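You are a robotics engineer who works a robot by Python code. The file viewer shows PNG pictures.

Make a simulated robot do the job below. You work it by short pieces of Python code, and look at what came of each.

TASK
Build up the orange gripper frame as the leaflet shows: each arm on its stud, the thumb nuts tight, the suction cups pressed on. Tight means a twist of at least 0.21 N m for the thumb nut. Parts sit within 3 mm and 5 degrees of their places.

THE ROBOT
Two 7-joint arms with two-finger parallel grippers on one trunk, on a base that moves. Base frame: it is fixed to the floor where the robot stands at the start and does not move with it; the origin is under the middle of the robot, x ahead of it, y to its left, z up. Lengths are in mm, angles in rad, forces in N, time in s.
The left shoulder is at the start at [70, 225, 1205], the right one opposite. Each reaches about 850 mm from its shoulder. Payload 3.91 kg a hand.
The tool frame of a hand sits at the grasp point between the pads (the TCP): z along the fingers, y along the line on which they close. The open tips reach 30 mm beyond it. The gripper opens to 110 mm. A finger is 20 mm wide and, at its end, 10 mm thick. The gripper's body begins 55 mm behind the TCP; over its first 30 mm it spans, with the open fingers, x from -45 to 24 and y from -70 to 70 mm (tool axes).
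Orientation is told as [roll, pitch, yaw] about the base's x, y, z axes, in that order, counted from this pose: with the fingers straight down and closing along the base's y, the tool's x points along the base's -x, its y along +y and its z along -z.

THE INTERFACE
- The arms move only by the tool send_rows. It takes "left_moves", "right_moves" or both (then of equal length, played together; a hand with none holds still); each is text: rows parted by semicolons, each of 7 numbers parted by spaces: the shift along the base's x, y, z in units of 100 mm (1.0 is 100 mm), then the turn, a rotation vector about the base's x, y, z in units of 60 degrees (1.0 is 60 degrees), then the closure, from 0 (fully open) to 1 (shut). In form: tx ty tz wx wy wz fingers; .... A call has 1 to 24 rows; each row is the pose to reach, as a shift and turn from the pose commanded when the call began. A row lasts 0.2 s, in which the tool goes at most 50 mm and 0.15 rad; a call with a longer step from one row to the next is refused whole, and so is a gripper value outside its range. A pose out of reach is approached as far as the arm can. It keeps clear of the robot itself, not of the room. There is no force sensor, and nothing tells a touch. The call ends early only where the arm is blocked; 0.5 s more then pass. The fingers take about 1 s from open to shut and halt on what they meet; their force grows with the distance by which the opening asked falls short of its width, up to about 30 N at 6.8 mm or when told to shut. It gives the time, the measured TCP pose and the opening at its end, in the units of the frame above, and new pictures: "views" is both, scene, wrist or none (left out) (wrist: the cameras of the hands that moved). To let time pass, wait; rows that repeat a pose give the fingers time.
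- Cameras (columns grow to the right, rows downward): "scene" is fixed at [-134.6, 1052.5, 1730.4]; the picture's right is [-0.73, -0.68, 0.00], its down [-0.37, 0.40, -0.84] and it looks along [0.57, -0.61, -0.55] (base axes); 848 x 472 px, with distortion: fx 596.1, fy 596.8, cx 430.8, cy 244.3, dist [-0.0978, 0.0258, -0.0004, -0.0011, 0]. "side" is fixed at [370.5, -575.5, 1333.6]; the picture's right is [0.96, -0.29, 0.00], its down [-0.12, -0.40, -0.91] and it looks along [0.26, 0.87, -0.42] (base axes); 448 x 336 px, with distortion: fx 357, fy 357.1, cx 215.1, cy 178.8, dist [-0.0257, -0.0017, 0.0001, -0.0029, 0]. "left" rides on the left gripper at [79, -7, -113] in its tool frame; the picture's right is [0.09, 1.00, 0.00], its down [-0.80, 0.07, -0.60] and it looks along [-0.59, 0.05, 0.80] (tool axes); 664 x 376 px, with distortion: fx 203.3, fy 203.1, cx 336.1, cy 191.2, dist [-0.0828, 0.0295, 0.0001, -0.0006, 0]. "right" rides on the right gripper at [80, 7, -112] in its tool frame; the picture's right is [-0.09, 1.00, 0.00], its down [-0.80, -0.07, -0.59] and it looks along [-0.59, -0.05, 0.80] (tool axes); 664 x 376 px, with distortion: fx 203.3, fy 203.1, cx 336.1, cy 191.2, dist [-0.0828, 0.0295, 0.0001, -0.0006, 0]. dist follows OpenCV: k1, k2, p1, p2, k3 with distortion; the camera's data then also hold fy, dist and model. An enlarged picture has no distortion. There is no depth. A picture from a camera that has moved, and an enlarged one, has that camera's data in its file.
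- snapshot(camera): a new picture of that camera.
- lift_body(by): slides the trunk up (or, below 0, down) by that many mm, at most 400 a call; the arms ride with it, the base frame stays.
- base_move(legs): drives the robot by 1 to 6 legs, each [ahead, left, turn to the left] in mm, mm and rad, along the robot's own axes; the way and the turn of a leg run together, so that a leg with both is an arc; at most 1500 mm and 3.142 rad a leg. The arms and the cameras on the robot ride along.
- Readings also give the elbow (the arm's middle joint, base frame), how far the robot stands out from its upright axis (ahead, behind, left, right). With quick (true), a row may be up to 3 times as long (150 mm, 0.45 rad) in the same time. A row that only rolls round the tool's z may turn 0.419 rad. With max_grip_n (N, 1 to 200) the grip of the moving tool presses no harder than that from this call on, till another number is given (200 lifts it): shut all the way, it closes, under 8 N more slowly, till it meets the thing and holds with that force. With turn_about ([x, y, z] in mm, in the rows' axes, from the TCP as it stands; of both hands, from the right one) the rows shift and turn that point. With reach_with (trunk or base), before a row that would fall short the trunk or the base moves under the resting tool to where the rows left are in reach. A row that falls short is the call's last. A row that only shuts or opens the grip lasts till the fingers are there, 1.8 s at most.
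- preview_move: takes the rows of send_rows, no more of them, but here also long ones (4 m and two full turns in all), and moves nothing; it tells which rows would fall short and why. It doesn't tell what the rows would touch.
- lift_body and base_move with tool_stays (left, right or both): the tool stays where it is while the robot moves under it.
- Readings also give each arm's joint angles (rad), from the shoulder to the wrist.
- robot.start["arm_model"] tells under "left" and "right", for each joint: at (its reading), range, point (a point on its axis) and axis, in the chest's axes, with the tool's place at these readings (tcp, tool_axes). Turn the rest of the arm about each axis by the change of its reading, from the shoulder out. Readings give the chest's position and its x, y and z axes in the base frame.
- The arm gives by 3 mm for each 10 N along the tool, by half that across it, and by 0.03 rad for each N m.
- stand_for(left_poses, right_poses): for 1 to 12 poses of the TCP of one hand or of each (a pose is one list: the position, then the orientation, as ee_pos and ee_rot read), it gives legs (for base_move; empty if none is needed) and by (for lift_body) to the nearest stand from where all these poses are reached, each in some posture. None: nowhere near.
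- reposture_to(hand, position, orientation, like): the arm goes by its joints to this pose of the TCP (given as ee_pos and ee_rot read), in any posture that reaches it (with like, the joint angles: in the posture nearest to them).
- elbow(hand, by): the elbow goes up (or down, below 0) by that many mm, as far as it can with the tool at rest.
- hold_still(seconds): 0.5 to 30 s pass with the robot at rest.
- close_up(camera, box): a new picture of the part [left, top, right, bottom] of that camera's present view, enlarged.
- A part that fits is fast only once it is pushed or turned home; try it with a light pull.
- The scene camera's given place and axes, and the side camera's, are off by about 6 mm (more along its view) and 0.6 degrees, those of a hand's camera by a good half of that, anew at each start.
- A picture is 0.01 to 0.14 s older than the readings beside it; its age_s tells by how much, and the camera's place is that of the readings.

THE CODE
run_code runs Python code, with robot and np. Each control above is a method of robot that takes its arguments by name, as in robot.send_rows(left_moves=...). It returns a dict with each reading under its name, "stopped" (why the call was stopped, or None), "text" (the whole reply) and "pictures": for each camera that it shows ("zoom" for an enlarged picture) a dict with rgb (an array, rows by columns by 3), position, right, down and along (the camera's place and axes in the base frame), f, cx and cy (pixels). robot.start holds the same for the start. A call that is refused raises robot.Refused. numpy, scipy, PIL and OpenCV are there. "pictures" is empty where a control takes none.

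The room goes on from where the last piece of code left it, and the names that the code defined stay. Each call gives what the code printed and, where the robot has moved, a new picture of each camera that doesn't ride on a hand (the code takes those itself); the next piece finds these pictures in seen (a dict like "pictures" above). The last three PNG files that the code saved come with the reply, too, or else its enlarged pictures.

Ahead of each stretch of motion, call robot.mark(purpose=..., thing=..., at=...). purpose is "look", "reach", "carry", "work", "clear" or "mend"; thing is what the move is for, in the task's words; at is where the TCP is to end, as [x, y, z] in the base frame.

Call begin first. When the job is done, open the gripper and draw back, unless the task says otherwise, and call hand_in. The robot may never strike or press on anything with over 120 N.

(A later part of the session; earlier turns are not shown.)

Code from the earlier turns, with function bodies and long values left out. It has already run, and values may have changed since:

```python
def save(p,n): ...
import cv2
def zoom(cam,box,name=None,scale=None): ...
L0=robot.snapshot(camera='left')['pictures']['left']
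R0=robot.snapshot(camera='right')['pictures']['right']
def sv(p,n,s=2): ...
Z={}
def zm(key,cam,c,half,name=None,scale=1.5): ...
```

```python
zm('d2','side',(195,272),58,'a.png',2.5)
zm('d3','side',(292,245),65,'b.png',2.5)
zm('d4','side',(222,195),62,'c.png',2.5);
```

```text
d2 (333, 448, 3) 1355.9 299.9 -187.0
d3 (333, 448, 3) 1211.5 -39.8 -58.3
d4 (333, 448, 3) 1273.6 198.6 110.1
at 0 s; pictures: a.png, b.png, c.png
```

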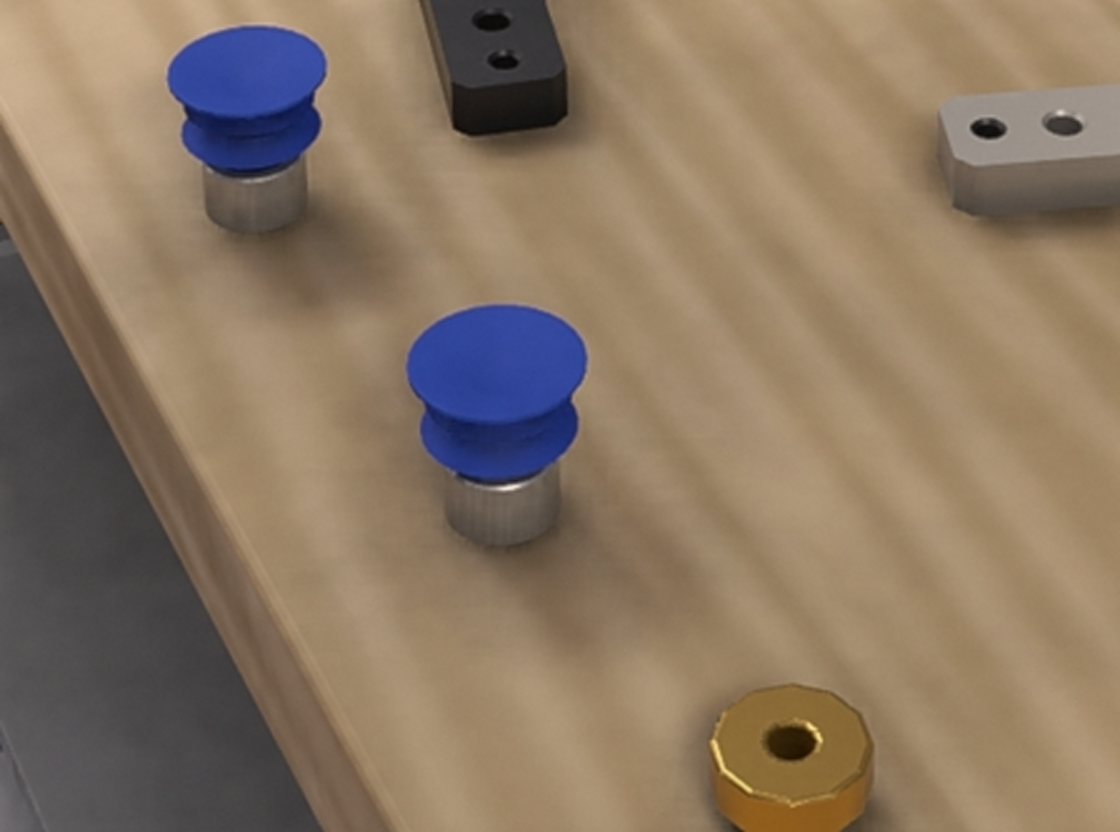

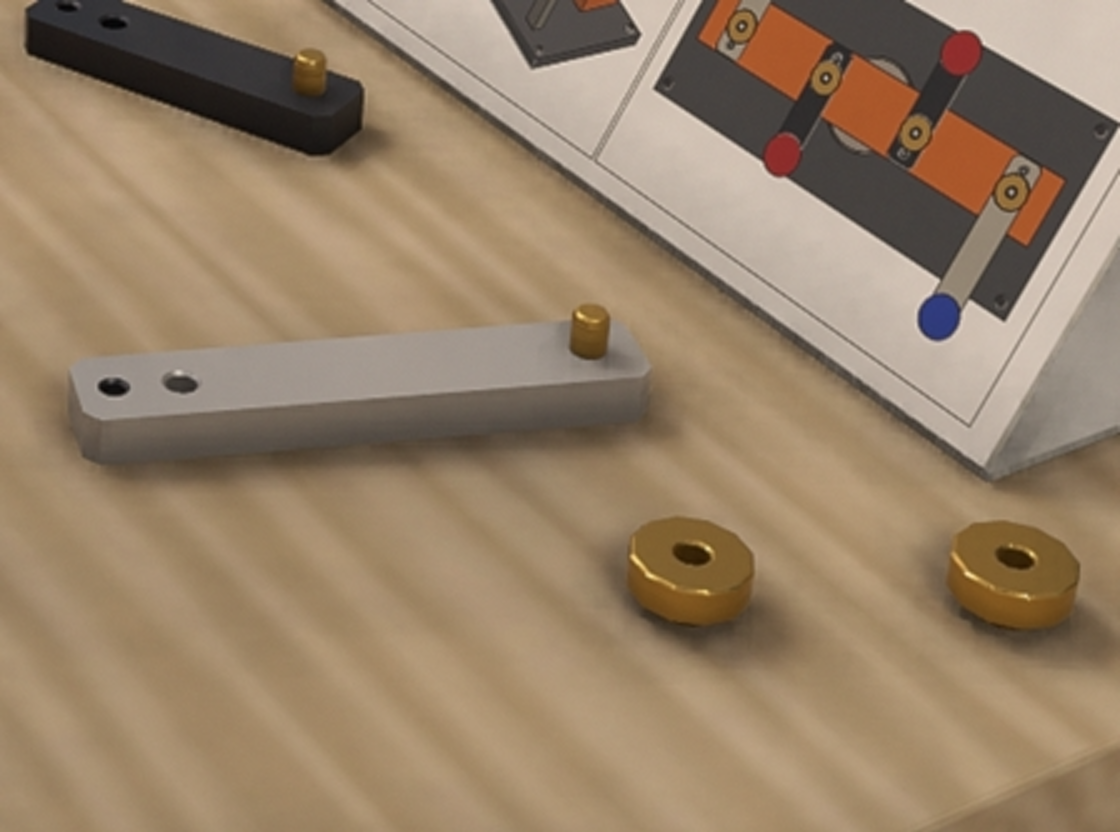

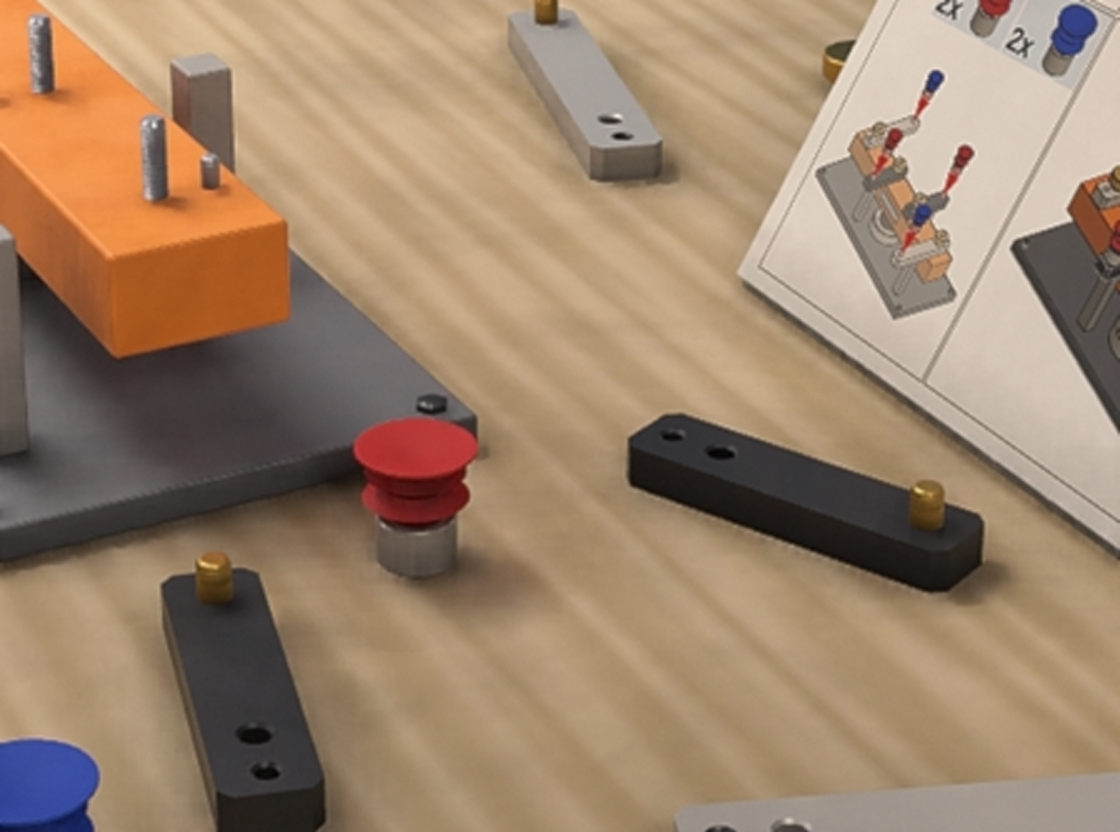

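```python
from scipy.spatial.transform import Rotation as Ro
from scipy.optimize import least_squares
np.set_printoptions(precision=2,suppress=True,linewidth=150)
CAM={'s':'scene','d':'side','l':'left','r':'right'}
OBS=[]  # (cam, poseid, pos, Rcam, xn, yn, name, sigma)
def camR(p):
    R=np.array([p['right'],p['down'],p['along']]).T
    U,_,V=np.linalg.svd(R); return U@V
def addobs(key,scale,d,pose=0,sig=1.5,cam=None):
    p=Z[key]; cam=cam or CAM[key[0]]
    for n,(u,v) in d.items():
        u=(u+.5)/scale-.5; v=(v+.5)/scale-.5
        OBS.append(dict(cam=cam,pose=pose,pos=np.array(p['position'],float),R=camR(p),x=(u-p['cx'])/p['f'],y=(v-p['cy'])/p['f'],n=n,s=sig/scale/p['f'],key=key))
addobs('s1',1.5,dict(T1=(487,320),P1=(566,416),T2=(794,20),P2=(728,46),Bfl=(117,630),po1=(279,306),po2=(1020,219)))
addobs('s2',1.5,dict(T2=(200,612),P2=(133,638),T3=(472,346),P3=(542,432),T4=(713,110),P4=(647,140),Bnr=(1058,443),po3=(267,351),po4=(920,283),R2=(799,82),KB_s=(1068,176),KA_h=(487,14),KA_p=(476,55),KB_h=(1255,94)))
addobs('d1',2.5,dict(T1=(364,89),P1=(316,142),T2=(458,174),P2=(516,211),T3=(568,271),P3=(513,332),T4=(695,385),P4=(760,427),po1=(526,138),po2=(291,279),po3=(749,322),po4=(503,512),Bnl=(146,351),Bfr=(1009,701),Bnr=(504,818),R2=(991,753)))
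addobs('l1',2,dict(T1=(1046,583),P1=(1032,460),T2=(505,621),po2=(511,293),Bnl=(1105,17)))
addobs('l2',2,dict(T3=(979,600),P3=(968,474),T4=(442,637),P4=(452,668),po4=(418,304),Bnr=(222,88)))
addobs('l3',2,dict(KB_p=(479,215),KB_h=(535,222),KB_s=(746,271),KA_p=(907,626),KA_h=(870,643),KA_s=(724,724),R2=(827,465),T4=(1106,470),Bnr=(966,120)))
addobs('r1',2,dict(N2=(167,463),U2=(500,343),U1=(988,166),KB_p=(1046,384),KB_h=(1116,383),GB_p=(820,737)))
addobs('r2',2,dict(KB_p=(635,55),KB_h=(700,53),KB_s=(972,63),GB_p=(425,380),GB_h=(417,427),N3=(130,667),Bfr=(1243,299)))
addobs('r3',2,dict(T4=(451,360),P4=(421,383),T3=(742,294),P3=(721,235),T2=(1054,223),P2=(990,253),Bnr=(242,128),KB_s=(62,277),GA_p=(525,600),GA_h=(557,600),GA_s=(774,610),N1=(543,747),po4=(434,199),po3=(650,391),po2=(1053,45),po1=(1218,266)))
addobs('s3',1.5,dict(R1=(552,59),N1=(445,279),GA_p=(874,380),GA_h=(817,410),GA_s=(441,566)))
addobs('s4',1.5,dict(GB_h=(334,179),GB_p=(375,206),N2=(997,98),U2=(923,210),U1=(775,438),KB_p=(528,441),KB_h=(485,469),KB_s=(305,547)))
addobs('s5',1.5,dict(N4=(751,74),N3=(871,175),GB_s=(664,226),GB_h=(888,404),GB_p=(926,430),KA_s=(373,434),KA_h=(338,603),KA_p=(328,640),R2=(618,663),KB_p=(1069,650),KB_h=(1029,675)))
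addobs('d2',2.5,dict(U1=(247,71),U2=(497,363),N2=(792,741),KB_h=(491,19),KB_p=(503,60),GB_p=(988,127),GB_h=(1063,123)))
addobs('d3',2.5,dict(KA_h=(114,22),KA_s=(309,55),GB_p=(113,386),GB_h=(181,381),GB_s=(590,312),N3=(692,553),N4=(1015,556)))
addobs('d4',2.5,dict(GA_h=(610,119),GA_p=(622,136),KA_p=(672,435),KA_h=(720,452),KA_s=(927,487),R2=(416,448),KB_s=(213,560),KB_h=(254,734),KB_p=(265,771),Bfr=(432,401)))
def tri(rays):
    A=np.zeros((3,3));b=np.zeros(3)
    for o,d in rays:
        d=d/np.linalg.norm(d);M=np.eye(3)-np.outer(d,d);A+=M;b+=M@o
    return np.linalg.solve(A,b)
LEVEL=[['T1','T2','T3','T4'],['P1','P2','P3','P4'],['po1','po2','po3','po4'],['Bnl','Bnr','Bfl','Bfr'],['N1','N2','N3','N4'],['R1','R2','U1','U2'],[a+b for a in('GA','GB','KA','KB') for b in('_h','_p')],[a+'_s' for a in('GA','GB','KA','KB')]]
cams=['scene','side','left','right']
PT={};CORR={c:np.zeros(6) for c in cams};PC={}
def bundle(verbose=True,extra=None):
    global PT,CORR,PC
    names=sorted({o['n'] for o in OBS}); poses=sorted({(o['cam'],o['pose']) for o in OBS if o['cam'] in('left','right')},key=str)
    X0=[]
    for n in names:
        if n in PT: X0.append(PT[n]);continue
        rs=[(o['pos'],o['R']@[o['x'],o['y'],1]) for o in OBS if o['n']==n]
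        if len({(o['cam'],o['pose']) for o in OBS if o['n']==n})>1: X0.append(tri(rs))
        else: o,d=rs[0]; X0.append(o+d*(920-o[2])/d[2])
    ni={n:i for i,n in enumerate(names)};pi={p:i for i,p in enumerate(poses)}
    oc=np.array([cams.index(o['cam']) for o in OBS]);on=np.array([ni[o['n']] for o in OBS]);op=np.array([pi.get((o['cam'],o['pose']),-1) for o in OBS])
    oR=np.array([o['R'] for o in OBS]);oP=np.array([o['pos'] for o in OBS]);oxy=np.array([[o['x'],o['y']] for o in OBS]);osg=np.array([o['s'] for o in OBS])
    pri=np.array([[4,4,6,.007,.007,.007]]*2+[[2.2,2.2,3.3,.004,.004,.004]]*2); ppri=np.array([.3,.3,.3,.001,.001,.001])
    def un(x): return x[:24].reshape(4,6),x[24:24+6*len(poses)].reshape(-1,6),x[24+6*len(poses):].reshape(-1,3)
    def res(x,only=False):
        C,Pp,X=un(x); c=C[oc]+np.vstack([Pp,np.zeros(6)])[op]
        q=np.einsum('nji,nj->ni',oR,X[on]-oP)-c[:,:3]
        q=Ro.from_rotvec(c[:,3:]).inv().apply(q)
        r=(q[:,:2]/q[:,2:]-oxy)/osg[:,None]
        if only: return r
        ex=[]
        for g in LEVEL:
            zs=np.array([X[ni[n],2] for n in g if n in ni]); ex+=list((zs-zs.mean())/.15) if len(zs) else []
        if extra: ex+=list(extra({n:X[i] for n,i in ni.items()}))
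        return np.r_[r.ravel(),(C/pri).ravel(),(Pp/ppri).ravel(),ex]
    x0=np.r_[np.array([CORR[c] for c in cams]).ravel(),np.zeros(6*len(poses)),np.ravel(X0)]
    s=least_squares(res,x0,x_scale='jac',loss='soft_l1',f_scale=2.5)
    C,Pp,X=un(s.x); PT={n:X[i] for n,i in ni.items()};CORR={c:C[i] for i,c in enumerate(cams)};PC={p:Pp[i] for p,i in pi.items()}
    r=res(s.x,True); print('rms',np.sqrt((r**2).mean()))
    for o,e in zip(OBS,r):
        if np.abs(e).max()>2.5: print(' out',o['key'],o['n'],e)
    for c in cams: print(c,CORR[c][:3],np.degrees(CORR[c][3:]))
    if verbose:
        for n in names: print(n,PT[n])
bundle()
```

```text
rms 0.4192807131433227
scene [ 0.41 -1.27  2.68] [0.24 0.16 0.06]
side [0.53 5.   3.2 ] [0.04 0.19 0.06]
left [ 1.09 -3.48 -0.18] [-0.   -0.31 -0.57]
right [ 0.02  4.52 -2.6 ] [-0.18  0.06  0.29]
Bfl [541.8  659.17 870.69]
Bfr [610.83 288.39 870.62]
Bnl [396.13 632.12 870.7 ]
Bnr [465.25 259.76 870.75]
GA_h [741.38 496.82 870.67]
GA_p [739.96 478.88 870.69]
GA_s [750.8  606.53 882.29]
GB_h [632.86  36.52 870.69]
GB_p [615.3   39.5  870.74]
GB_s [741.69  19.45 882.32]
KA_h [686.35 229.67 870.68]
KA_p [675.91 244.54 870.66]
KA_s [728.06 171.26 882.3 ]
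KB_h [514.82 117.85 870.69]
KB_p [513.7   99.87 870.67]
KB_s [519.78 189.69 882.31]
N1 [860.03 533.83 871.63]
N2 [ 513.58 -131.26  871.59]
N3 [723.35 -66.36 871.6 ]
N4 [796.6  -89.97 871.64]
P1 [458.22 603.9  950.31]
P2 [511.94 512.07 950.32]
P3 [495.02 406.82 950.27]
P4 [548.62 315.32 950.27]
R1 [897.4  468.78 893.21]
R2 [586.51 217.53 893.23]
T1 [475.95 607.04 966.2 ]
T2 [494.32 508.48 966.2 ]
T3 [512.54 410.21 966.21]
T4 [530.73 311.76 966.19]
U1 [449.66  79.08 893.22]
U2 [480.95 -38.26 893.19]
po1 [530.94 617.56 939.87]
po2 [439.06 498.71 939.88]
po3 [567.74 420.67 939.89]
po4 [475.66 301.9  939.89]
at 0 s; pictures: none, as the robot has not moved
```

```python
def camtrue(p,cam,pose=None):
    c=CORR[cam]+(PC.get((cam,pose),0) if pose is not None else 0); R=camR(p)
    return np.array(p['position'],float)+R@c[:3], R@Ro.from_rotvec(c[3:]).as_matrix()
def ray(p,cam,uv,scale=1,pose=None):
    o,R=camtrue(p,cam,pose); u=(uv[0]+.5)/scale-.5; v=(uv[1]+.5)/scale-.5
    if 'dist' in p:
        K=np.array([[p['f'],0,p['cx']],[0,p['fy'],p['cy']],[0,0,1]])
        x,y=cv2.undistortPointsIter(np.array([[[u,v]]],float),K,np.array(p['dist']),None,None,(3,100,1e-9)).ravel()
    else: x,y=(u-p['cx'])/p['f'],(v-p['cy'])/p['f']
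    d=R@[x,y,1]; return o,d/np.linalg.norm(d)
def onz(r,z): o,d=r; return o+d*(z-o[2])/d[2]
def bp(key,uv,z,scale): return onz(ray(Z[key],CAM[key[0]],uv,scale),z)
def zat(key,uv,xy,scale):
    o,d=ray(Z[key],CAM[key[0]],uv,scale); t=(np.array(xy[:2])-o[:2])@d[:2]/(d[:2]@d[:2]); return o+t*d
def proj(p,cam,X,pose=None):
    o,R=camtrue(p,cam,pose); q=(np.atleast_2d(X)-o)@R
    if 'dist' in p:
        K=np.array([[p['f'],0,p['cx']],[0,p['fy'],p['cy']],[0,0,1]])
        return cv2.projectPoints(q.astype(float),np.zeros(3),np.zeros(3),K,np.array(p['dist']))[0].reshape(-1,2)
    return q[:,:2]/q[:,2:]*p['f']+[p['cx'],p['cy']]
a=bp('s3',(418,648),870.7,1.5);print(a,zat('s3',(426,686),a,1.5))
a=bp('s4',(354,236),870.7,1.5);print(a,zat('s4',(353,270),a,1.5))
a=bp('d3',(103,419),870.7,2.5);print(a,zat('d3',(104,463),a,2.5))
print('arm corners GA',[bp('s3',uv,870.7,1.5) for uv in [(380,608),(387,593),(418,648),(442,647),(863,347),(884,347),(926,383),(920,399)]])
print('nut dia',np.linalg.norm(bp('r1',(110,462),871,2)-bp('r1',(224,462),871,2)),'hole',np.linalg.norm(bp('r1',(148,462),871.6,2)-bp('r1',(187,462),871.6,2)),np.linalg.norm(bp('r1',(152,462),871,2)-bp('r1',(183,462),871,2)))
print('cup dia',np.linalg.norm(bp('r1',(426,343),893,2)-bp('r1',(574,343),893,2)),np.linalg.norm(bp('l3',(777,465),893,2)-bp('l3',(878,465),893,2)))
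print('sleeve',np.linalg.norm(bp('s4',(720,538),860,1.5)-bp('s4',(808,542),860,1.5)),'bellow',np.linalg.norm(bp('s4',(711,484),879,1.5)-bp('s4',(830,488),879,1.5)),zat('s4',(770,486),PT['U1'],1.5),zat('s4',(764,542),PT['U1'],1.5))
print('stud',np.linalg.norm(bp('s1',(471,370),953,1.5)-bp('s1',(512,368),953,1.5)),'pin',np.linalg.norm(bp('s1',(552,440),945,1.5)-bp('s1',(583,440),945,1.5)),zat('s1',(495,417),PT['T1'],1.5))
print('bar',bp('s1',(502,592),940,1.5),bp('s1',(272,471),940,1.5),bp('s2',(890,165),940,1.5),bp('s2',(690,86),940,1.5))
S0=robot.start['pictures']['scene'];D0=robot.start['pictures']['side']
print('bench front', onz(ray(S0,'scene',(586,251)),856.7),onz(ray(S0,'scene',(423,471)),856.7),onz(ray(L0,'left',(1100,138),2),856.7))
print('back', onz(ray(S0,'scene',(0,462)),856.7),onz(ray(S0,'scene',(250,292)),856.7))
print('leaflet',onz(ray(S0,'scene',(354,299)),857),onz(ray(S0,'scene',(447,224)),857),onz(ray(S0,'scene',(297,273)),857))
print('leaflet top',tri([ray(S0,'scene',(294,186)),ray(D0,'side',(289,90))]),tri([ray(S0,'scene',(402,126)),ray(D0,'side',(412,123))]))
print('base',tri([ray(L0,'left',(555,68),2),ray(R0,'right',(700,70),2)]))
print('legs',onz(ray(S0,'scene',(533,462)),0),onz(ray(S0,'scene',(555,420)),0),onz(ray(D0,'side',(116,290)),0),onz(ray(D0,'side',(103,266)),0))
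for n in ['GA_h','N1','R1','KA_h']:
    print(n,robot.stand_for(left_poses=[[*PT[n][:2],890,0,0,0]])['text'])
for n in ['GB_h','N4','N3','KA_h','T4','T3']:
    print(n,robot.stand_for(right_poses=[[*PT[n][:2],890,0,0,1]])['text'])
```

```text
[741.42 621.74 870.7 ] [741.41 621.72 857.66]
[610.08  55.64 870.7 ] [609.85  55.46 858.72]
[607.66  26.82 870.7 ] [608.26  26.58 857.04]
arm corners GA [array([760.96, 620.02, 870.7 ]), array([764.42, 615.67, 870.7 ]), array([741.42, 621.74, 870.7 ]), array([737.3 , 617.41, 870.7 ]), array([753.15, 472.33, 870.7 ]), array([748.97, 468.44, 870.7 ]), array([728.72, 470.1 , 870.7 ]), array([724.7 , 475.34, 870.7 ])]
nut dia 30.12151396672457 hole 10.292390163791609 8.190952305290853
cup dia 36.07308411126518 35.67422620809206
sleeve 23.51216549986798 bellow 31.585342872238538 [449.55  79.01 877.35] [449.44  78.95 858.38]
stud 7.955936179763069 pin 6.020650484129247 [476.23 607.43 939.89]
bar [441.42 635.37 940.  ] [497.16 646.11 940.  ] [508.82 273.7  940.  ] [564.12 283.29 940.  ]
bench front [ 458.83 -194.77  856.7 ] [307.93 594.69 856.7 ] [274.45 736.87 856.7 ]
back [ 859.69 1110.89  856.7 ] [959.28 516.11 856.7 ]
leaflet [754.83 361.25 857.  ] [822.21 -45.17 857.  ] [939.63 390.41 857.  ]
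leaflet top [ 895.07  393.14 1120.87] [ 964.47  -14.74 1124.97]
base [265.01  54.86 391.3 ]
legs [ 485.9  -135.16    0.  ] [ 533.15 -343.42    0.  ] [294.58 981.15   0.  ] [ 232.17 1207.73    0.  ]
GA_h legs: [[150.0, 75.0, 0.0], [0.0, 0.0, -0.262]]
by: 0.0
N1 legs: [[150.0, 300.0, 0.0], [0.0, 0.0, -0.524]]
by: -100.0
R1 legs: [[150.0, 300.0, 0.0], [0.0, 0.0, -1.047]]
by: -100.0
KA_h legs: [[150.0, 0.0, 0.0]]
by: 0.0
GB_h legs: [[150.0, 0.0, 0.0]]
by: 0.0
N4 legs: [[150.0, 75.0, 0.0], [0.0, 0.0, 0.262]]
by: -100.0
N3 legs: [[150.0, 75.0, 0.0]]
by: 0.0
KA_h legs: [[150.0, 150.0, 0.0], [0.0, 0.0, 0.262]]
by: 0.0
T4 legs: [[75.0, 225.0, 0.0]]
by: 0.0
T3 legs: [[75.0, 300.0, 0.0]]
by: 0.0
at 0 s; pictures: scene, side
```

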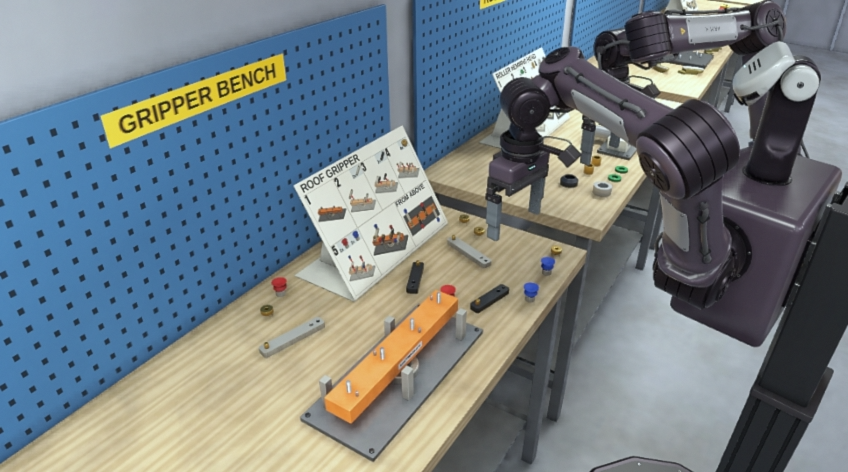

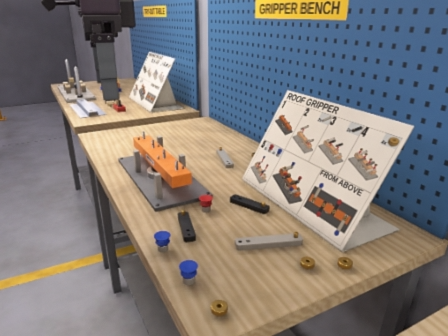

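```python
AM=robot.start['arm_model']
R0T=np.diag([-1.,1,-1])
def rpy2R(r): return Ro.from_euler('xyz',r).as_matrix()@R0T
def R2rpy(R): return Ro.from_matrix(R@R0T).as_euler('xyz')
def Rz(a): return Ro.from_euler('z',a).as_matrix()
def rod(a,t):
    K=np.array([[0,-a[2],a[1]],[a[2],0,-a[0]],[-a[1],a[0],0]]);return np.eye(3)+np.sin(t)*K+(1-np.cos(t))*K@K
def fk(h,q,full=False):
    m=AM[h];R=np.eye(3);t=np.zeros(3);pts=[];axs=[]
    for i in range(7):
        a=np.array(m['axis'][i]);a=a/np.linalg.norm(a);p=np.array(m['point'][i])
        pts.append(R@p+t);axs.append(R@a)
        Ri=rod(a,q[i]-m['at'][i]); t=t+R@(p-Ri@p);R=R@Ri
    P=R@m['tcp']+t;T=R@np.array(m['tool_axes']).T
    return (P,T,np.array(pts),np.array(axs)) if full else (P,T)
def ik(h,P,T,q0,w=0.0):
    rg=np.array(AM[h]['range']);lo,hi=rg[:,0]+.03,rg[:,1]-.03
    def f(q):
        p,t=fk(h,q);return np.r_[p-P,200*Ro.from_matrix(t@T.T).as_rotvec(),w*(q-q0)]
    s=least_squares(f,np.clip(q0,lo+1e-3,hi-1e-3),bounds=(lo,hi),max_nfev=60);return s.x,np.linalg.norm(s.fun[:6])
BH=np.radians(10.5);U=np.array([np.cos(BH),np.sin(BH),0]);V=np.array([-np.sin(BH),np.cos(BH),0]);EZ=np.array([0,0,1.])
def uv(p): return np.array([p[0]*U[0]+p[1]*U[1],p[0]*V[0]+p[1]*V[1]])
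def W(u,v,z=0): return u*U+v*V+z*EZ
def test(h,stand,P,yaw,q0=None,tilt=None):
    bu,bv,hd,cz=stand;Rb=Rz(BH+hd);c=W(bu,bv,cz)+Rb@[4,0,0]
    T=Rz(np.radians(yaw))@(np.eye(3) if tilt is None else Ro.from_euler('y',np.radians(tilt)).as_matrix())@R0T
    q,e=ik(h,Rb.T@(P-c),Rb.T@T,np.array(AM[h]['at']) if q0 is None else q0,w=1.0)
    return q,e
for st in [(145,170,0,1204),(145,170,0,1104)]:
  print(st)
  for h,lst in [('left',[('GA',W(827,381,888),[85,-95]),('T1',W(605,510,972),[10,-170]),('T2',W(550,410,972),[10,-170]),('T3',W(605,310,972),[10,-170]),('U1',W(456,-4,890),[0,-60]),('KA',W(728,77,888),[-55]),('KB',W(535,48,888),[86,-94])]),('right',[('GB',W(655,-89,888),[-9,171]),('T4',W(550,210,972),[10,190]),('KA',W(728,77,888),[-55,125]),('KB',W(535,48,888),[86]),('T3',W(605,310,972),[10,190]),('T2',W(550,410,972),[10,190]),('N4',W(767,-233,888),[10,100,190])])]:
    for n,P,ys in lst:
        for y in ys:
            q0=np.array(AM[h]['at']);q0[6]+=np.radians(y-10)*(1 if h=='left' else -1)
            q,e=test(h,st,P,y,q0);print(h,n,y,q,round(e,1))
```

```text
(145, 170, 0, 1204)
left GA 85 [-1.12  2.54  0.78  1.27 -0.96  0.51  2.97] 178.4
left GA -95 [-1.12  2.54  0.67  1.45 -0.64  0.33  0.67] 100.5
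left T1 10 [-0.63  2.37  0.33  1.88 -0.94  0.46  2.41] 0.0
left T1 -170 [-0.63  2.37  0.33  1.88 -0.94  0.46 -0.74] 0.0
left T2 10 [-0.62  2.44  0.48  2.17 -0.91  0.38  2.76] 0.0
left T2 -170 [-0.62  2.44  0.48  2.17 -0.91  0.38 -0.38] 0.0
left T3 10 [-1.12  2.54  1.11  1.88 -1.26  0.29  2.8 ] 3.1
left T3 -170 [-1.12  2.54  1.11  1.88 -1.26  0.29 -0.35] 3.1
left U1 0 [-1.12  2.54  1.    2.35 -0.51  0.01  2.97] 204.8
left U1 -60 [-1.12  2.54  1.03  2.36 -0.55  0.02  2.03] 204.0
left KA -55 [-1.12  2.54  0.92  1.91 -0.53  0.12  1.76] 199.6
left KB 86 [-1.12  2.54  0.29  2.48  0.51 -0.67  2.97] 288.0
left KB -94 [-1.12  2.54  0.99  2.22 -0.6   0.05  1.32] 171.6
right GB -9 [ 2.05  0.62 -2.5   1.67 -0.91  0.33  2.89] 0.0
right GB 171 [ 2.05  0.62 -2.5   1.67 -0.91  0.33 -0.25] 0.0
right T4 10 [ 1.78  0.12 -1.71  1.61 -1.44  0.26  2.97] 26.9
right T4 190 [ 2.1   0.04 -2.02  1.77 -1.05  0.44  0.16] 0.0
right KA -55 [ 1.44 -0.26 -2.25  0.06 -1.44  0.72  2.97] 56.4
right KA 125 [ 1.86  0.11 -2.36  1.21 -0.94  0.53  0.72] 0.0
right KB 86 [ 2.04  0.46 -2.31  2.08 -0.93  0.14  1.76] 0.0
right T3 10 [ 1.84 -0.29 -1.84  1.1  -1.38  0.39  2.97] 0.0
right T3 190 [ 2.03 -0.33 -2.09  1.22 -1.07  0.64  0.03] 0.0
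right T2 10 [ 1.65 -0.37 -1.57  1.06 -1.44  0.09  2.97] 38.1
right T2 190 [ 1.72 -0.37 -1.64  1.13 -1.38  0.17 -0.04] 35.1
right N4 10 [ 1.78  0.5  -2.54  0.83 -0.98  0.69  2.04] 0.0
right N4 100 [ 1.78  0.5  -2.54  0.83 -0.98  0.69  0.47] 0.0
right N4 190 [ 1.78  0.5  -2.54  0.84 -0.98  0.69 -1.11] 0.0
(145, 170, 0, 1104)
left GA 85 [-1.12  2.54  0.99  1.14 -1.22  0.54  2.97] 139.8
left GA -95 [-1.12  2.54  0.93  1.34 -0.98  0.39  0.53] 77.6
left T1 10 [-0.41  2.43  0.34  1.85 -1.1   0.67  2.33] 0.0
left T1 -170 [-0.41  2.43  0.34  1.85 -1.1   0.67 -0.81] 0.0
left T2 10 [-0.36  2.45  0.53  2.14 -1.06  0.65  2.71] 0.0
left T2 -170 [-0.36  2.45  0.53  2.14 -1.06  0.65 -0.43] 0.0
left T3 10 [-0.95  2.54  1.21  1.84 -1.44  0.48  2.74] 3.3
left T3 -170 [-0.95  2.54  1.21  1.84 -1.44  0.48 -0.4 ] 3.3
left U1 0 [-1.12  2.54  1.23  2.3  -0.67  0.15  2.97] 181.5
left U1 -60 [-1.12  2.54  1.29  2.33 -0.72  0.16  2.18] 176.1
left KA -55 [-1.12  2.54  1.12  1.86 -0.71  0.2   1.78] 172.1
left KB 86 [-1.12  2.54  1.23  1.79 -1.11  0.63  2.97] 320.5
left KB -94 [-1.12  2.54  1.25  2.19 -0.8   0.19  1.42] 144.3
right GB -9 [ 2.28  0.64 -2.47  1.72 -1.08  0.49  2.86] 0.0
right GB 171 [ 2.28  0.64 -2.47  1.72 -1.08  0.49 -0.28] 0.0
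right T4 10 [ 2.11  0.08 -1.77  1.59 -1.44  0.6   2.97] 25.6
right T4 190 [ 2.29  0.08 -1.92  1.75 -1.16  0.66  0.11] 0.0
right KA -55 [ 1.76 -0.17 -2.54  0.43 -1.44  1.13  2.97] 75.3
right KA 125 [ 2.07  0.13 -2.33  1.26 -1.05  0.67  0.69] 0.0
right KB 86 [ 2.28  0.54 -2.19  2.15 -1.06  0.38  1.78] 0.0
right T3 10 [ 2.14 -0.31 -1.91  1.1  -1.36  0.72  2.97] 0.0
right T3 190 [ 2.24 -0.32 -2.03  1.18 -1.17  0.84 -0.04] 0.0
right T2 10 [ 1.97 -0.37 -1.6   1.06 -1.44  0.44  2.97] 42.9
right T2 190 [ 2.14 -0.37 -1.77  1.19 -1.22  0.62  0.1 ] 35.3
right N4 10 [ 1.96  0.49 -2.54  0.84 -1.2   0.76  1.9 ] 0.0
right N4 100 [ 1.96  0.49 -2.54  0.84 -1.2   0.76  0.33] 0.0
right N4 190 [ 1.96  0.49 -2.54  0.84 -1.2   0.76 -1.24] 0.0
at 0 s; pictures: none, as the robot has not moved
```

```python
zm('s6','scene',(600,370),180,'a.png')
zm('d5','side',(110,230),110,'b.png',2.5)
zm('l4','left',(330,70),200,'c.png',2);
```

```text
s6 (475, 848, 3) 1337.4 24.7 -55.6
d5 (333, 448, 3) 713.3 435.4 63.9
l4 (377, 664, 3) 318.0 341.3 352.7
at 0 s; pictures: a.png, b.png, c.png
```

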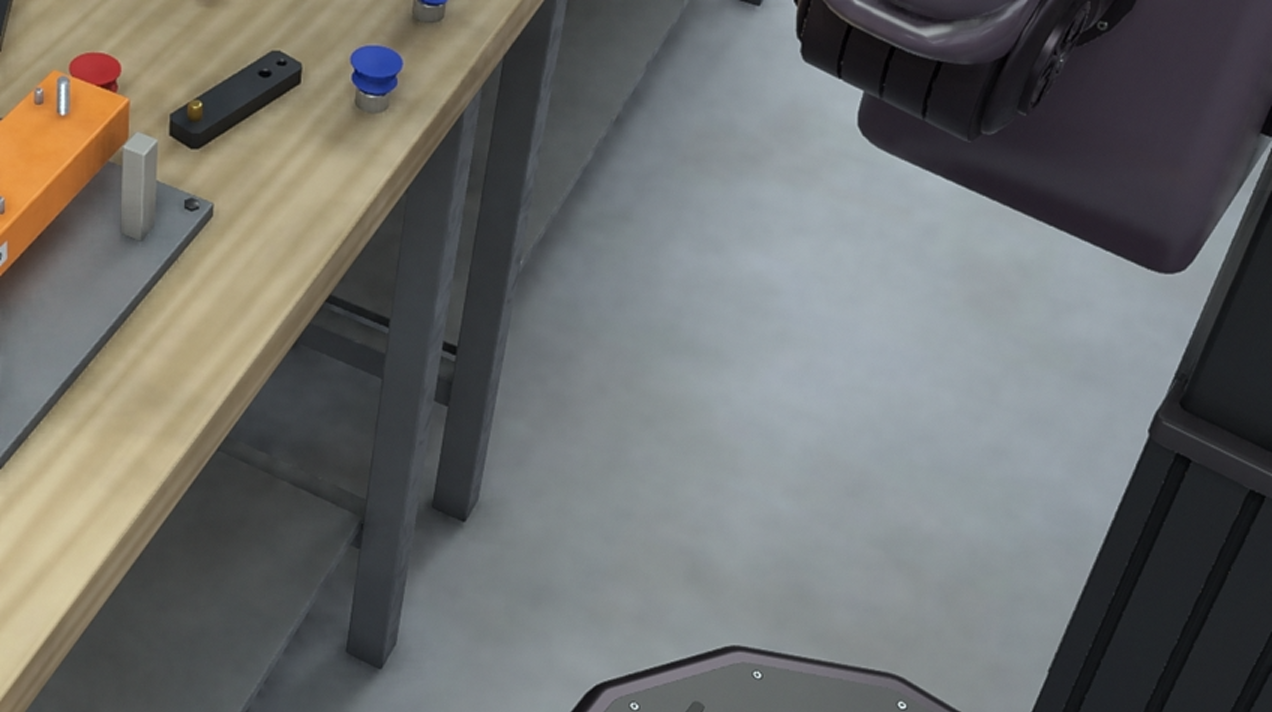

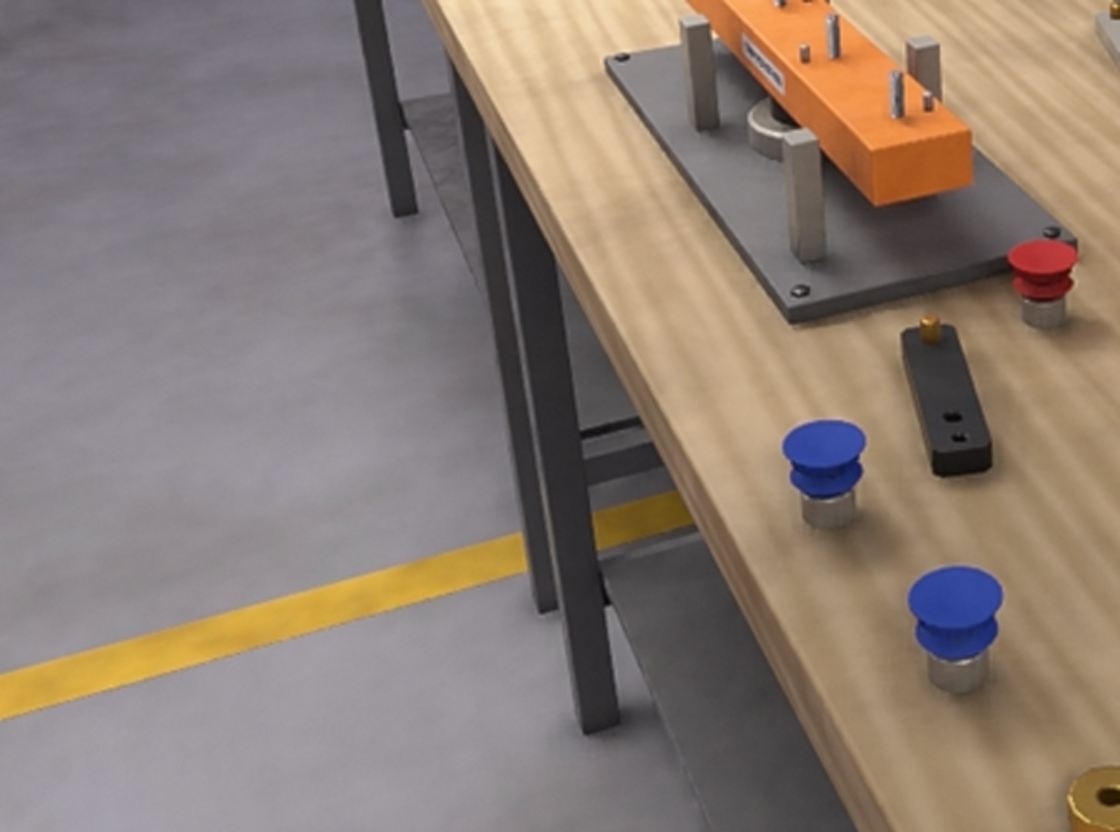

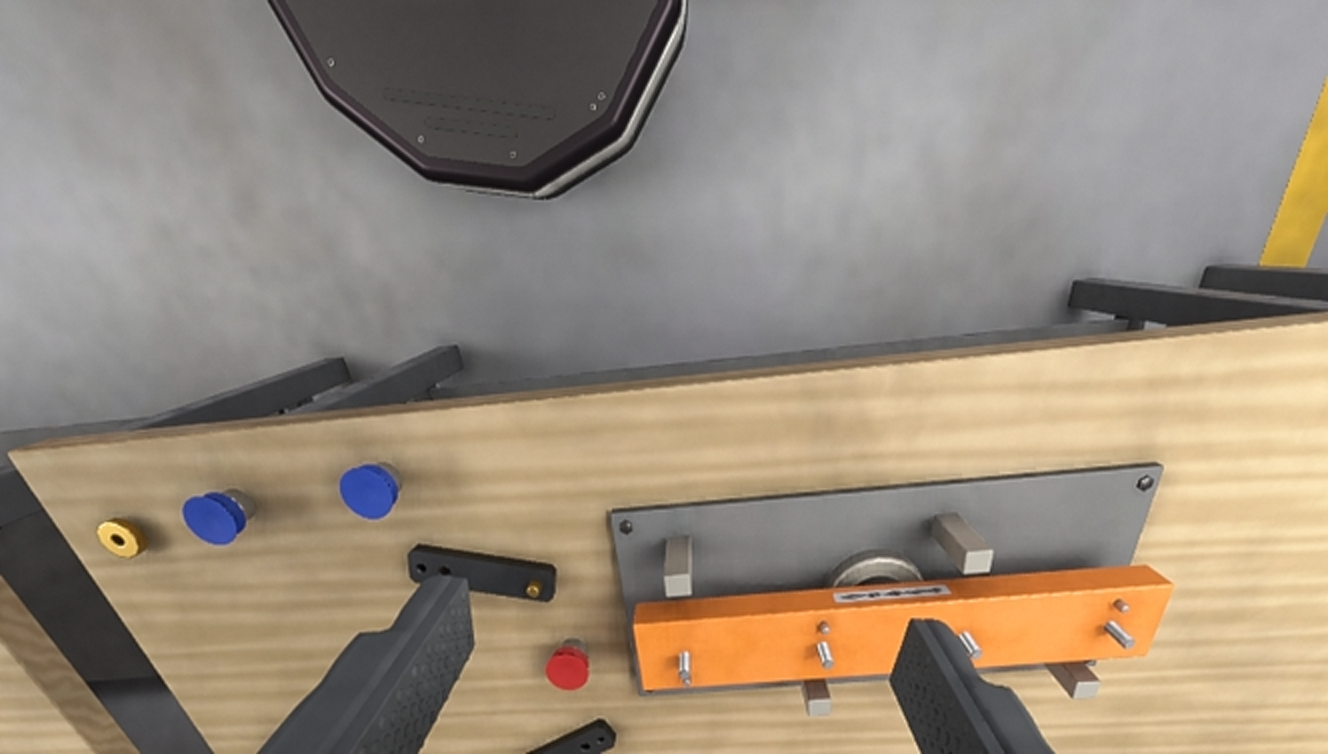

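```python
a=bp('s6',(383,667),0,1.5);b=bp('s6',(348,652),0,1.5);print('leg',uv(a),uv(b))
def onplane(r,n,c): o,d=r; return o+d*(c-o@n)/(d@n)
p=onplane(ray(Z['s6'],'scene',(360,517),1.5),V,uv(a)[1]);print('shelf',uv(p),p[2]);zs=p[2]
print(uv(bp('s6',(246,708),zs,1.5)),uv(bp('l4',(700,365),zs,2)),uv(bp('l4',(1050,328),zs,2)),uv(bp('d5',(690,790),zs,2.5)))
for y in (110,130,150):
    print('chest',[onplane(ray(Z['s6'],'scene',q,1.5),np.array([0,1,0]),y) for q in [(862,135),(1175,272)]])
# fast damped IK
def ikf(h,P,T,q0,it=60):
    rg=np.array(AM[h]['range']);lo,hi=rg[:6,0]+.08,rg[:6,1]-.08;q=np.array(q0,float)
    for k in range(it):
        p,t,pts,ax=fk(h,q,True);z=t[:,2]
        e=np.r_[P-p,200*np.cross(z,T[:,2])]
        if np.linalg.norm(e)<.5 and k>0: break
        J=np.vstack([np.cross(ax[:6],p-pts[:6]).T,200*(np.eye(3)-np.outer(z,z))@ax[:6].T])
        free=np.ones(6,bool)
        for _ in range(3):
            Jf=J*free;dq=Jf.T@np.linalg.solve(Jf@Jf.T+100*np.eye(6),e)
            bad=((q[:6]<=lo+1e-9)&(dq<0))|((q[:6]>=hi-1e-9)&(dq>0))
            if not bad.any():break
            free&=~bad
        dq*=min(1,.4/max(1e-9,np.abs(dq).max()));q[:6]=np.clip(q[:6]+dq,lo,hi)
    return q,np.linalg.norm(e)
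TG=dict(GA=(827,381,888),GB=(655,-89,888),KA=(728,77,888),KB=(535,48,888),N1=(943,368,888),N2=(481,-222,888),N3=(699,-197,888),N4=(767,-233,888),R1=(967,298,890),R2=(616,107,890),U1=(456,-4,890),U2=(466,-125,890),T1=(578,510,990),T2=(578,410,990),T3=(578,310,990),T4=(578,210,990),C1=(688,510,990),C2=(506,410,990),C3=(650,310,990),C4=(468,210,990))
def reach(h,st,names=TG):
    bu,bv,hd,cz=st;Rb=Rz(BH+np.radians(hd));c=W(bu,bv,cz)+Rb@[4,0,0];ok=[]
    for n in names:
        q,e=ikf(h,Rb.T@(W(*TG[n])-c),R0T,AM[h]['at'],30)
        if e<1: ok.append(n)
    return ok
for st in [(190,170,0,1204),(190,230,0,1204),(190,260,15,1204),(190,300,25,1204),(190,330,35,1204),(190,330,35,1130),(190,330,45,1204),(190,100,-20,1204),(190,150,-30,1204),(190,150,-45,1204),(190,50,0,1204)]:
    r=reach('right',st);l=reach('left',st)
    print(st,'R lacks',[n for n in TG if n not in r],'L has',l)
```

```text
leg [ 453.89 -212.55] [ 491.15 -209.84]
shelf [ 497.91 -212.55] 195.22862676382374
[493.31  33.52] [499.73 234.39] [496.51 776.52] [490.38 557.06]
chest [array([ 120.94,  110.  , 1028.82]), array([ -41.65,  110.  , 1030.63])]
chest [array([ 115.54,  130.  , 1043.74]), array([ -43.59,  130.  , 1045.51])]
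chest [array([ 110.14,  150.  , 1058.66]), array([ -45.54,  150.  , 1060.39])]
(190, 170, 0, 1204) R lacks ['GA', 'N1', 'R1', 'U1', 'U2', 'T1', 'T2', 'C1', 'C2'] L has ['T1', 'T2', 'T3', 'C1']
(190, 230, 0, 1204) R lacks ['GA', 'N1', 'N2', 'R1', 'U1', 'T1', 'T2', 'C1', 'C2'] L has ['T1', 'T2', 'C1']
(190, 260, 15, 1204) R lacks ['GB', 'KB', 'N1', 'N2', 'R1', 'U1', 'C1', 'C4'] L has []
(190, 300, 25, 1204) R lacks ['GB', 'KB', 'N1', 'N2', 'N3', 'N4', 'R1', 'R2', 'U1', 'U2', 'T4', 'C4'] L has []
(190, 330, 35, 1204) R lacks ['GB', 'KA', 'KB', 'N2', 'N3', 'N4', 'U1', 'U2', 'T3', 'T4', 'C4'] L has []
(190, 330, 35, 1130) R lacks ['GB', 'KA', 'KB', 'N2', 'N3', 'N4', 'R2', 'U1', 'U2', 'T3', 'T4', 'C4'] L has []
(190, 330, 45, 1204) R lacks ['GB', 'KA', 'KB', 'N2', 'N3', 'N4', 'R2', 'U1', 'U2', 'T3', 'T4', 'C2', 'C3', 'C4'] L has []
(190, 100, -20, 1204) R lacks ['GA', 'KA', 'N1', 'R1', 'T1', 'T2', 'T3', 'T4', 'C1', 'C2', 'C3', 'C4'] L has ['GA', 'T1', 'T2', 'T4', 'C1', 'C3']
(190, 150, -30, 1204) R lacks ['GA', 'KA', 'N1', 'N4', 'R1', 'R2', 'T1', 'T2', 'T3', 'T4', 'C1', 'C2', 'C3', 'C4'] L has ['GA', 'R2', 'T1', 'C1', 'C3']
(190, 150, -45, 1204) R lacks ['GA', 'GB', 'KA', 'KB', 'N1', 'N3', 'N4', 'R1', 'R2', 'T1', 'T2', 'T3', 'T4', 'C1', 'C2', 'C3', 'C4'] L has ['GA', 'KA', 'KB', 'N1', 'R1', 'R2', 'C1', 'C3']
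(190, 50, 0, 1204) R lacks ['GA', 'N1', 'R1', 'U2', 'T1', 'T2', 'T3', 'C1', 'C2', 'C3'] L has ['T1', 'T2', 'T3', 'T4', 'C1', 'C2', 'C3']
at 0 s; pictures: none, as the robot has not moved
```

```python
import time
ST=dict(robot.start)
def meas(h,s=None):
    s=s or ST; return np.array(s[h+'_ee_pos'],float),rpy2R(s[h+'_ee_rot'])
def fmt(rows): return '; '.join(' '.join('%.5f'%v for v in r) for r in rows)
def Ty(yaw,tilt=0,roll=0): return Ro.from_euler('xyz',np.radians([roll,tilt,yaw])).as_matrix()@R0T
def row(P0,T0,P,T,c): return [*((P-P0)/100),*(Ro.from_matrix(T@T0.T).as_rotvec()/np.radians(60)),c]
def prev(h,wps,stand=None):
    # wps: (P, yaw[,tilt]) with continuous yaw in degrees
    P0,T0=meas(h);x,y,hd=ST['robot x, y, heading'];cz=ST['chest position'][2]
    if stand is None: M=np.eye(3);t=np.zeros(3);dh=0
    else:
        dh=hd-(BH+np.radians(stand[2]));M=Rz(dh);t=np.array([x,y,cz])-M@W(stand[0],stand[1],stand[3])
    rows=[];pP=P0;py=np.degrees(R2rpy(T0)[2]);pt=0
    if 'YAW' in globals() and stand is None: py+=360*round((YAW[h]-py)/360)
    idx=[]
    for w in wps:
        P=M@w[0]+t;yw=w[1]+np.degrees(dh);tl=w[2] if len(w)>2 else 0
        n=int(abs(yw-py)//100)+1
        for k in range(1,n+1): rows.append(row(P0,T0,pP+(P-pP)*k/n,Ty(py+(yw-py)*k/n,pt+(tl-pt)*k/n),0))
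        idx.append(len(rows));pP,py,pt=P,yw,tl
    r=robot.preview_move(**{h+'_moves':fmt(rows)});return idx,r
def up(p,z): return np.array([p[0],p[1],z])
G={n:W(*v) for n,v in TG.items()}
t=time.time()
for st in [(200,260,15,1204),(200,230,5,1204),(200,300,25,1204)]:
    print(st)
    i,r=prev('right',[(up(G['GB'],1000),20),(G['GB'],-9),(up(G['GB'],1040),20),(G['T4'],190.5)],st);print(i,r['text'])
    i,r=prev('right',[(up(G['GA'],1000),85),(G['GA'],85),(up(G['GA'],1040),85),(G['T1'],10.5)],st);print(i,r['text'])
    i,r=prev('left',[(up(G['GA'],1000),-95),(G['GA'],-95),(up(G['GA'],1040),-95),(G['T1'],-169.5)],st);print(i,r['text'])
print(time.time()-t,r.keys())
```

```text
(200, 260, 15, 1204)
[1, 2, 3, 5] right hand would fall short: row 1, 2, 3, 4 (row 1: joint 3, 5 at its end (1 is at the shoulder); short by 172.0 mm and 0.017 rad; another posture of the arm reaches the last pose; with reach_with the robot looks for a place from which the rows are in reach)
[1, 2, 3, 4] right hand would fall short: row 4 (row 4: joint 5, 7 at its end (1 is at the shoulder); short by 42.0 mm and 0.192 rad; another posture of the arm reaches the last pose; with reach_with the robot looks for a place from which the rows are in reach)
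[2, 3, 4, 5] left hand would fall short: row 1, 2, 3, 4, 5 (row 1: joint 2, 5 at its end (1 is at the shoulder); short by 69.0 mm and 0.297 rad; another posture of the arm reaches the last pose; with reach_with the robot looks for a place from which the rows are in reach)
(200, 230, 5, 1204)
[1, 2, 3, 5] every row is in reach
[1, 2, 3, 4] right hand would fall short: row 1, 2, 3, 4 (row 1: the arm would meet the robot's body; short by 125.0 mm and 0.401 rad; no clear posture reaches the last pose from here; it does with the base 141.0 mm ahead and 141.0 to the left and the trunk moved by -150.0; it does with the tool turned by [0.401, 0.332, 0.0] rad about the base axes; with reach_with the robot looks for a place from which the rows are in reach)
[2, 3, 4, 5] left hand would fall short: row 2, 3, 4, 5 (row 2: joint 2, 5 at its end (1 is at the shoulder); short by 194.0 mm and 0.908 rad; another posture of the arm reaches the last pose; with reach_with the robot looks for a place from which the rows are in reach)
(200, 300, 25, 1204)
[1, 2, 3, 5] right hand would fall short: row 1, 2, 3, 4, 5 (row 1: joint 1, 5 at its end (1 is at the shoulder); short by 340.0 mm and 0.14 rad; another posture of the arm reaches the last pose; with reach_with the robot looks for a place from which the rows are in reach)
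[1, 2, 3, 4] right hand would fall short: row 4 (row 4: joint 5, 7 at its end (1 is at the shoulder); short by 68.0 mm and 0.314 rad; another posture of the arm reaches the last pose; with reach_with the robot looks for a place from which the rows are in reach)
[2, 3, 4, 5] left hand would fall short: row 1, 2, 3, 4, 5 (row 1: joint 2, 5 at its end (1 is at the shoulder); short by 124.0 mm and 0.471 rad; the last pose is in reach with the trunk moved by 100.0 mm; with reach_with the robot looks for a place from which the rows are in reach)
5.301884174346924 dict_keys(['stopped', 'text', 'left hand would fall short', 'pictures'])
at 0 s; pictures: scene, side
```

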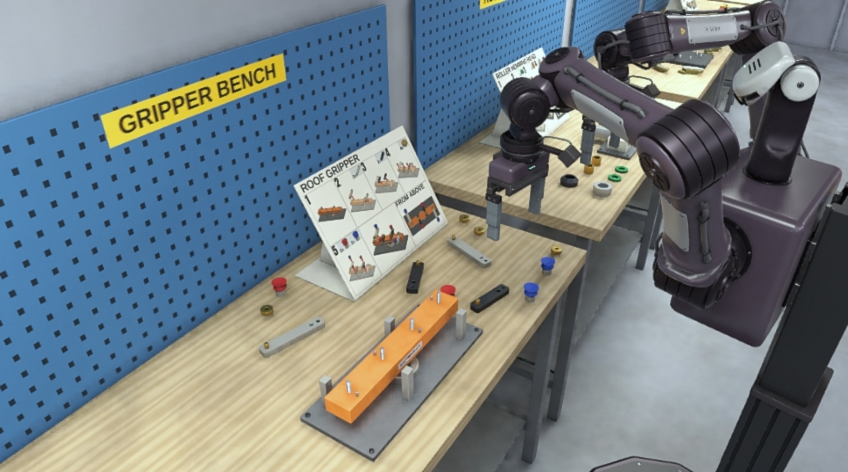

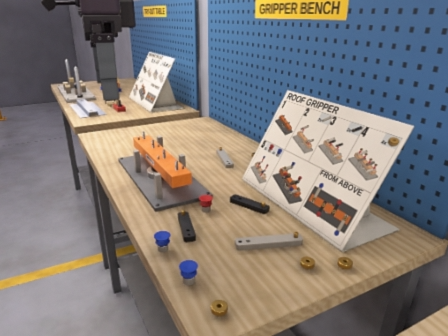

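```python
def fkb(h,Q):
    m=AM[h];N=len(Q);R=np.tile(np.eye(3),(N,1,1));t=np.zeros((N,3));pts=[];axs=[]
    for i in range(6):
        a=np.array(m['axis'][i]);a=a/np.linalg.norm(a);p=np.array(m['point'][i])
        pts.append(R@p+t);axs.append(R@a)
        K=np.array([[0,-a[2],a[1]],[a[2],0,-a[0]],[-a[1],a[0],0]]);th=(Q[:,i]-m['at'][i])[:,None,None]
        Ri=np.eye(3)+np.sin(th)*K+(1-np.cos(th))*(K@K)
        t=t+np.einsum('nij,nj->ni',R,p-Ri@p);R=R@Ri
    return R@np.array(m['tcp'])+t,R@np.array(m['tool_axes'][2]),np.stack(pts,1),np.stack(axs,1)
def ikb(h,P,Q0,zd=np.array([0,0,-1.]),mar=.06,it=120,lim=None):
    rg=np.array(AM[h]['range'])[:6].copy()
    if lim:
        for k,v in lim.items(): rg[k]=v
    lo,hi=rg[:,0]+mar,rg[:,1]-mar;Q=np.clip(Q0,lo,hi)
    for k in range(it):
        p,z,pts,ax=fkb(h,Q);e=np.c_[P-p,200*(zd-z)]
        J=np.concatenate([np.cross(ax,p[:,None]-pts),200*np.cross(ax,z[:,None])],2).transpose(0,2,1)
        free=np.ones_like(Q,bool)
        for _ in range(3):
            Jf=J*free[:,None,:];dq=np.einsum('nji,nj->ni',Jf,np.linalg.solve(Jf@Jf.transpose(0,2,1)+60*np.eye(6),e[...,None])[...,0])
            free&=~(((Q<=lo+1e-9)&(dq<0))|((Q>=hi-1e-9)&(dq>0)))
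        dq*=np.minimum(1,.2/np.maximum(1e-9,np.abs(dq).max(1)))[:,None];Q=np.clip(Q+dq,lo,hi)
    return Q,np.linalg.norm(e,axis=1)
xs=np.arange(750,199,-50);ys=np.arange(700,-701,-50)
def rmap(h,z,seeds,lim=None):
    P=np.array([[x,y,z] for x in xs for y in ys],float);best=np.full(len(P),1e9)
    for s in seeds:
        Q,e=ikb(h,P,np.tile(s,(len(P),1)).astype(float),lim=lim,it=70);best=np.minimum(best,e)
    return (best<1).reshape(len(xs),len(ys))
def show(h,seeds,lim=None):
    A=rmap(h,-316,seeds,lim);B=rmap(h,-200,seeds,lim)
    print('    '+''.join('%-4d'%(y//100) if y%100==0 else '' for y in ys))
    for i,x in enumerate(xs): print(x,''.join(('# ' if a and b else 'l ' if a else 'h ' if b else '. ') for a,b in zip(A[i],B[i])))
print('right');show('right',[AM['right']['at'][:6],[2,.6,-2.4,1.6,-.9,.3],[2,1.1,-2.4,1.6,-.9,.3]],{1:(-.4,1.55),2:(-2.566,0)})
print('left as now');show('left',[AM['left']['at'][:6],[-.6,2.3,.3,1.5,-.9,.4]],{1:(1.6,2.566)})
print('right, flipped');show('right',[[-.6,2.3,-.3,1.5,.9,-.4],[-.6,2.3,.3,1.5,-.9,.4],[-.6,2.3,-.3,1.5,-.9,.4]],{1:(1.6,2.566)})
```

```text
right
    7   6   5   4   3   2   1   0   -1  -2  -3  -4  -5  -6  -7  
750 . . . . . . . . . . . . . . . . . . . . . . . . . . . . . 
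700 . . . . . . . . . . . . . . . . . . . . . . . . . . . . . 
650 . . . . . . . . . . . . . . . . # # # # # # . . . . . . . 
600 . . . . . . . . . . . . . . # # # # # # # # # # l . . . . 
550 . . . . . . . . . . . . . # # # # # # # # # # # # # . . . 
500 . . . . . . . . . . . . # # # # # # # # # # # # # # l l . 
450 . . . . . . . . . . . # # # # # # # # # # # # l l l l l . 
400 . . . . . . . . . . . # # # # # # # # # # l l l l l l l l 
350 . . . . . . . . . . . # # # # # # # # # # l . . . . . . l 
300 . . . . . . . . . . . # # # # # # l l l l . . . . . . . . 
250 . . . . . . . . . . . # # # # # l . . . . . . . . . . . . 
200 . . . . . . . . . . . h # # # l . . . . . . . . . . . . . 
left as now
    7   6   5   4   3   2   1   0   -1  -2  -3  -4  -5  -6  -7  
750 . . . . . . . . . . . . . . . . . . . . . . . . . . . . . 
700 . . . . . . . . . . . . . . . . . . . . . . . . . . . . . 
650 . . . . . . . . . . . . . . . . . . . . . . . . . . . . . 
600 . . . . . . . . . . . . . . . . . . . . . . . . . . . . . 
550 . . h h h # # h h . . . . . . . . . . . . . . . . . . . . 
500 . h # # # # # # # h h . . . . . . . . . . . . . . . . . . 
450 h # # # # # # # # # h h . . . . . . . . . . . . . . . . . 
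400 # # # # # # # # # # # h . . . . . . . . . . . . . . . . . 
350 # # # # # # # # # # # h . . . . . . . . . . . . . . . . . 
300 # # # # # # # # l l l l h . . . . . . . . . . . . . . . . 
250 # # # # # # # l . . . . . . . . . . . . . . . . . . . . . 
200 # # # # # # l . . . . . . . . . . . . . . . . . . . . . . 
right, flipped
    7   6   5   4   3   2   1   0   -1  -2  -3  -4  -5  -6  -7  
750 . . . . . . . . . . . . . . . . . . . . . . . . . . . . . 
700 . . . . . . . . . . . . . . . . . . . . . . . . . . . . . 
650 . . . . . . . . . . . . . . . . . . . . . . . . . . . . . 
600 . . . . . . . . . . . . . . . . . . . . . . . . . . . . . 
550 . . . . . . . . . . . . . . . . . . . . h h # # h h h . . 
500 . . . . . . . . . . . . . . . . . . h h # # # # # # # h . 
450 . . . . . . . . . . . . . . . . . h h # # # # # # # # # h 
400 . . . . . . . . . . . . . . . . . h # # # # # # # # # # # 
350 . . . . . . . . . . . . . . . . . h # # # # # # # # # # # 
300 . . . . . . . . . . . . . . . . . . l l l # # # # # # # # 
250 . . . . . . . . . . . . . . . . . . . . . l # # # # # # # 
200 . . . . . . . . . . . . . . . . . . . . . . l # # # # # #
at 0 s; pictures: none, as the robot has not moved
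```

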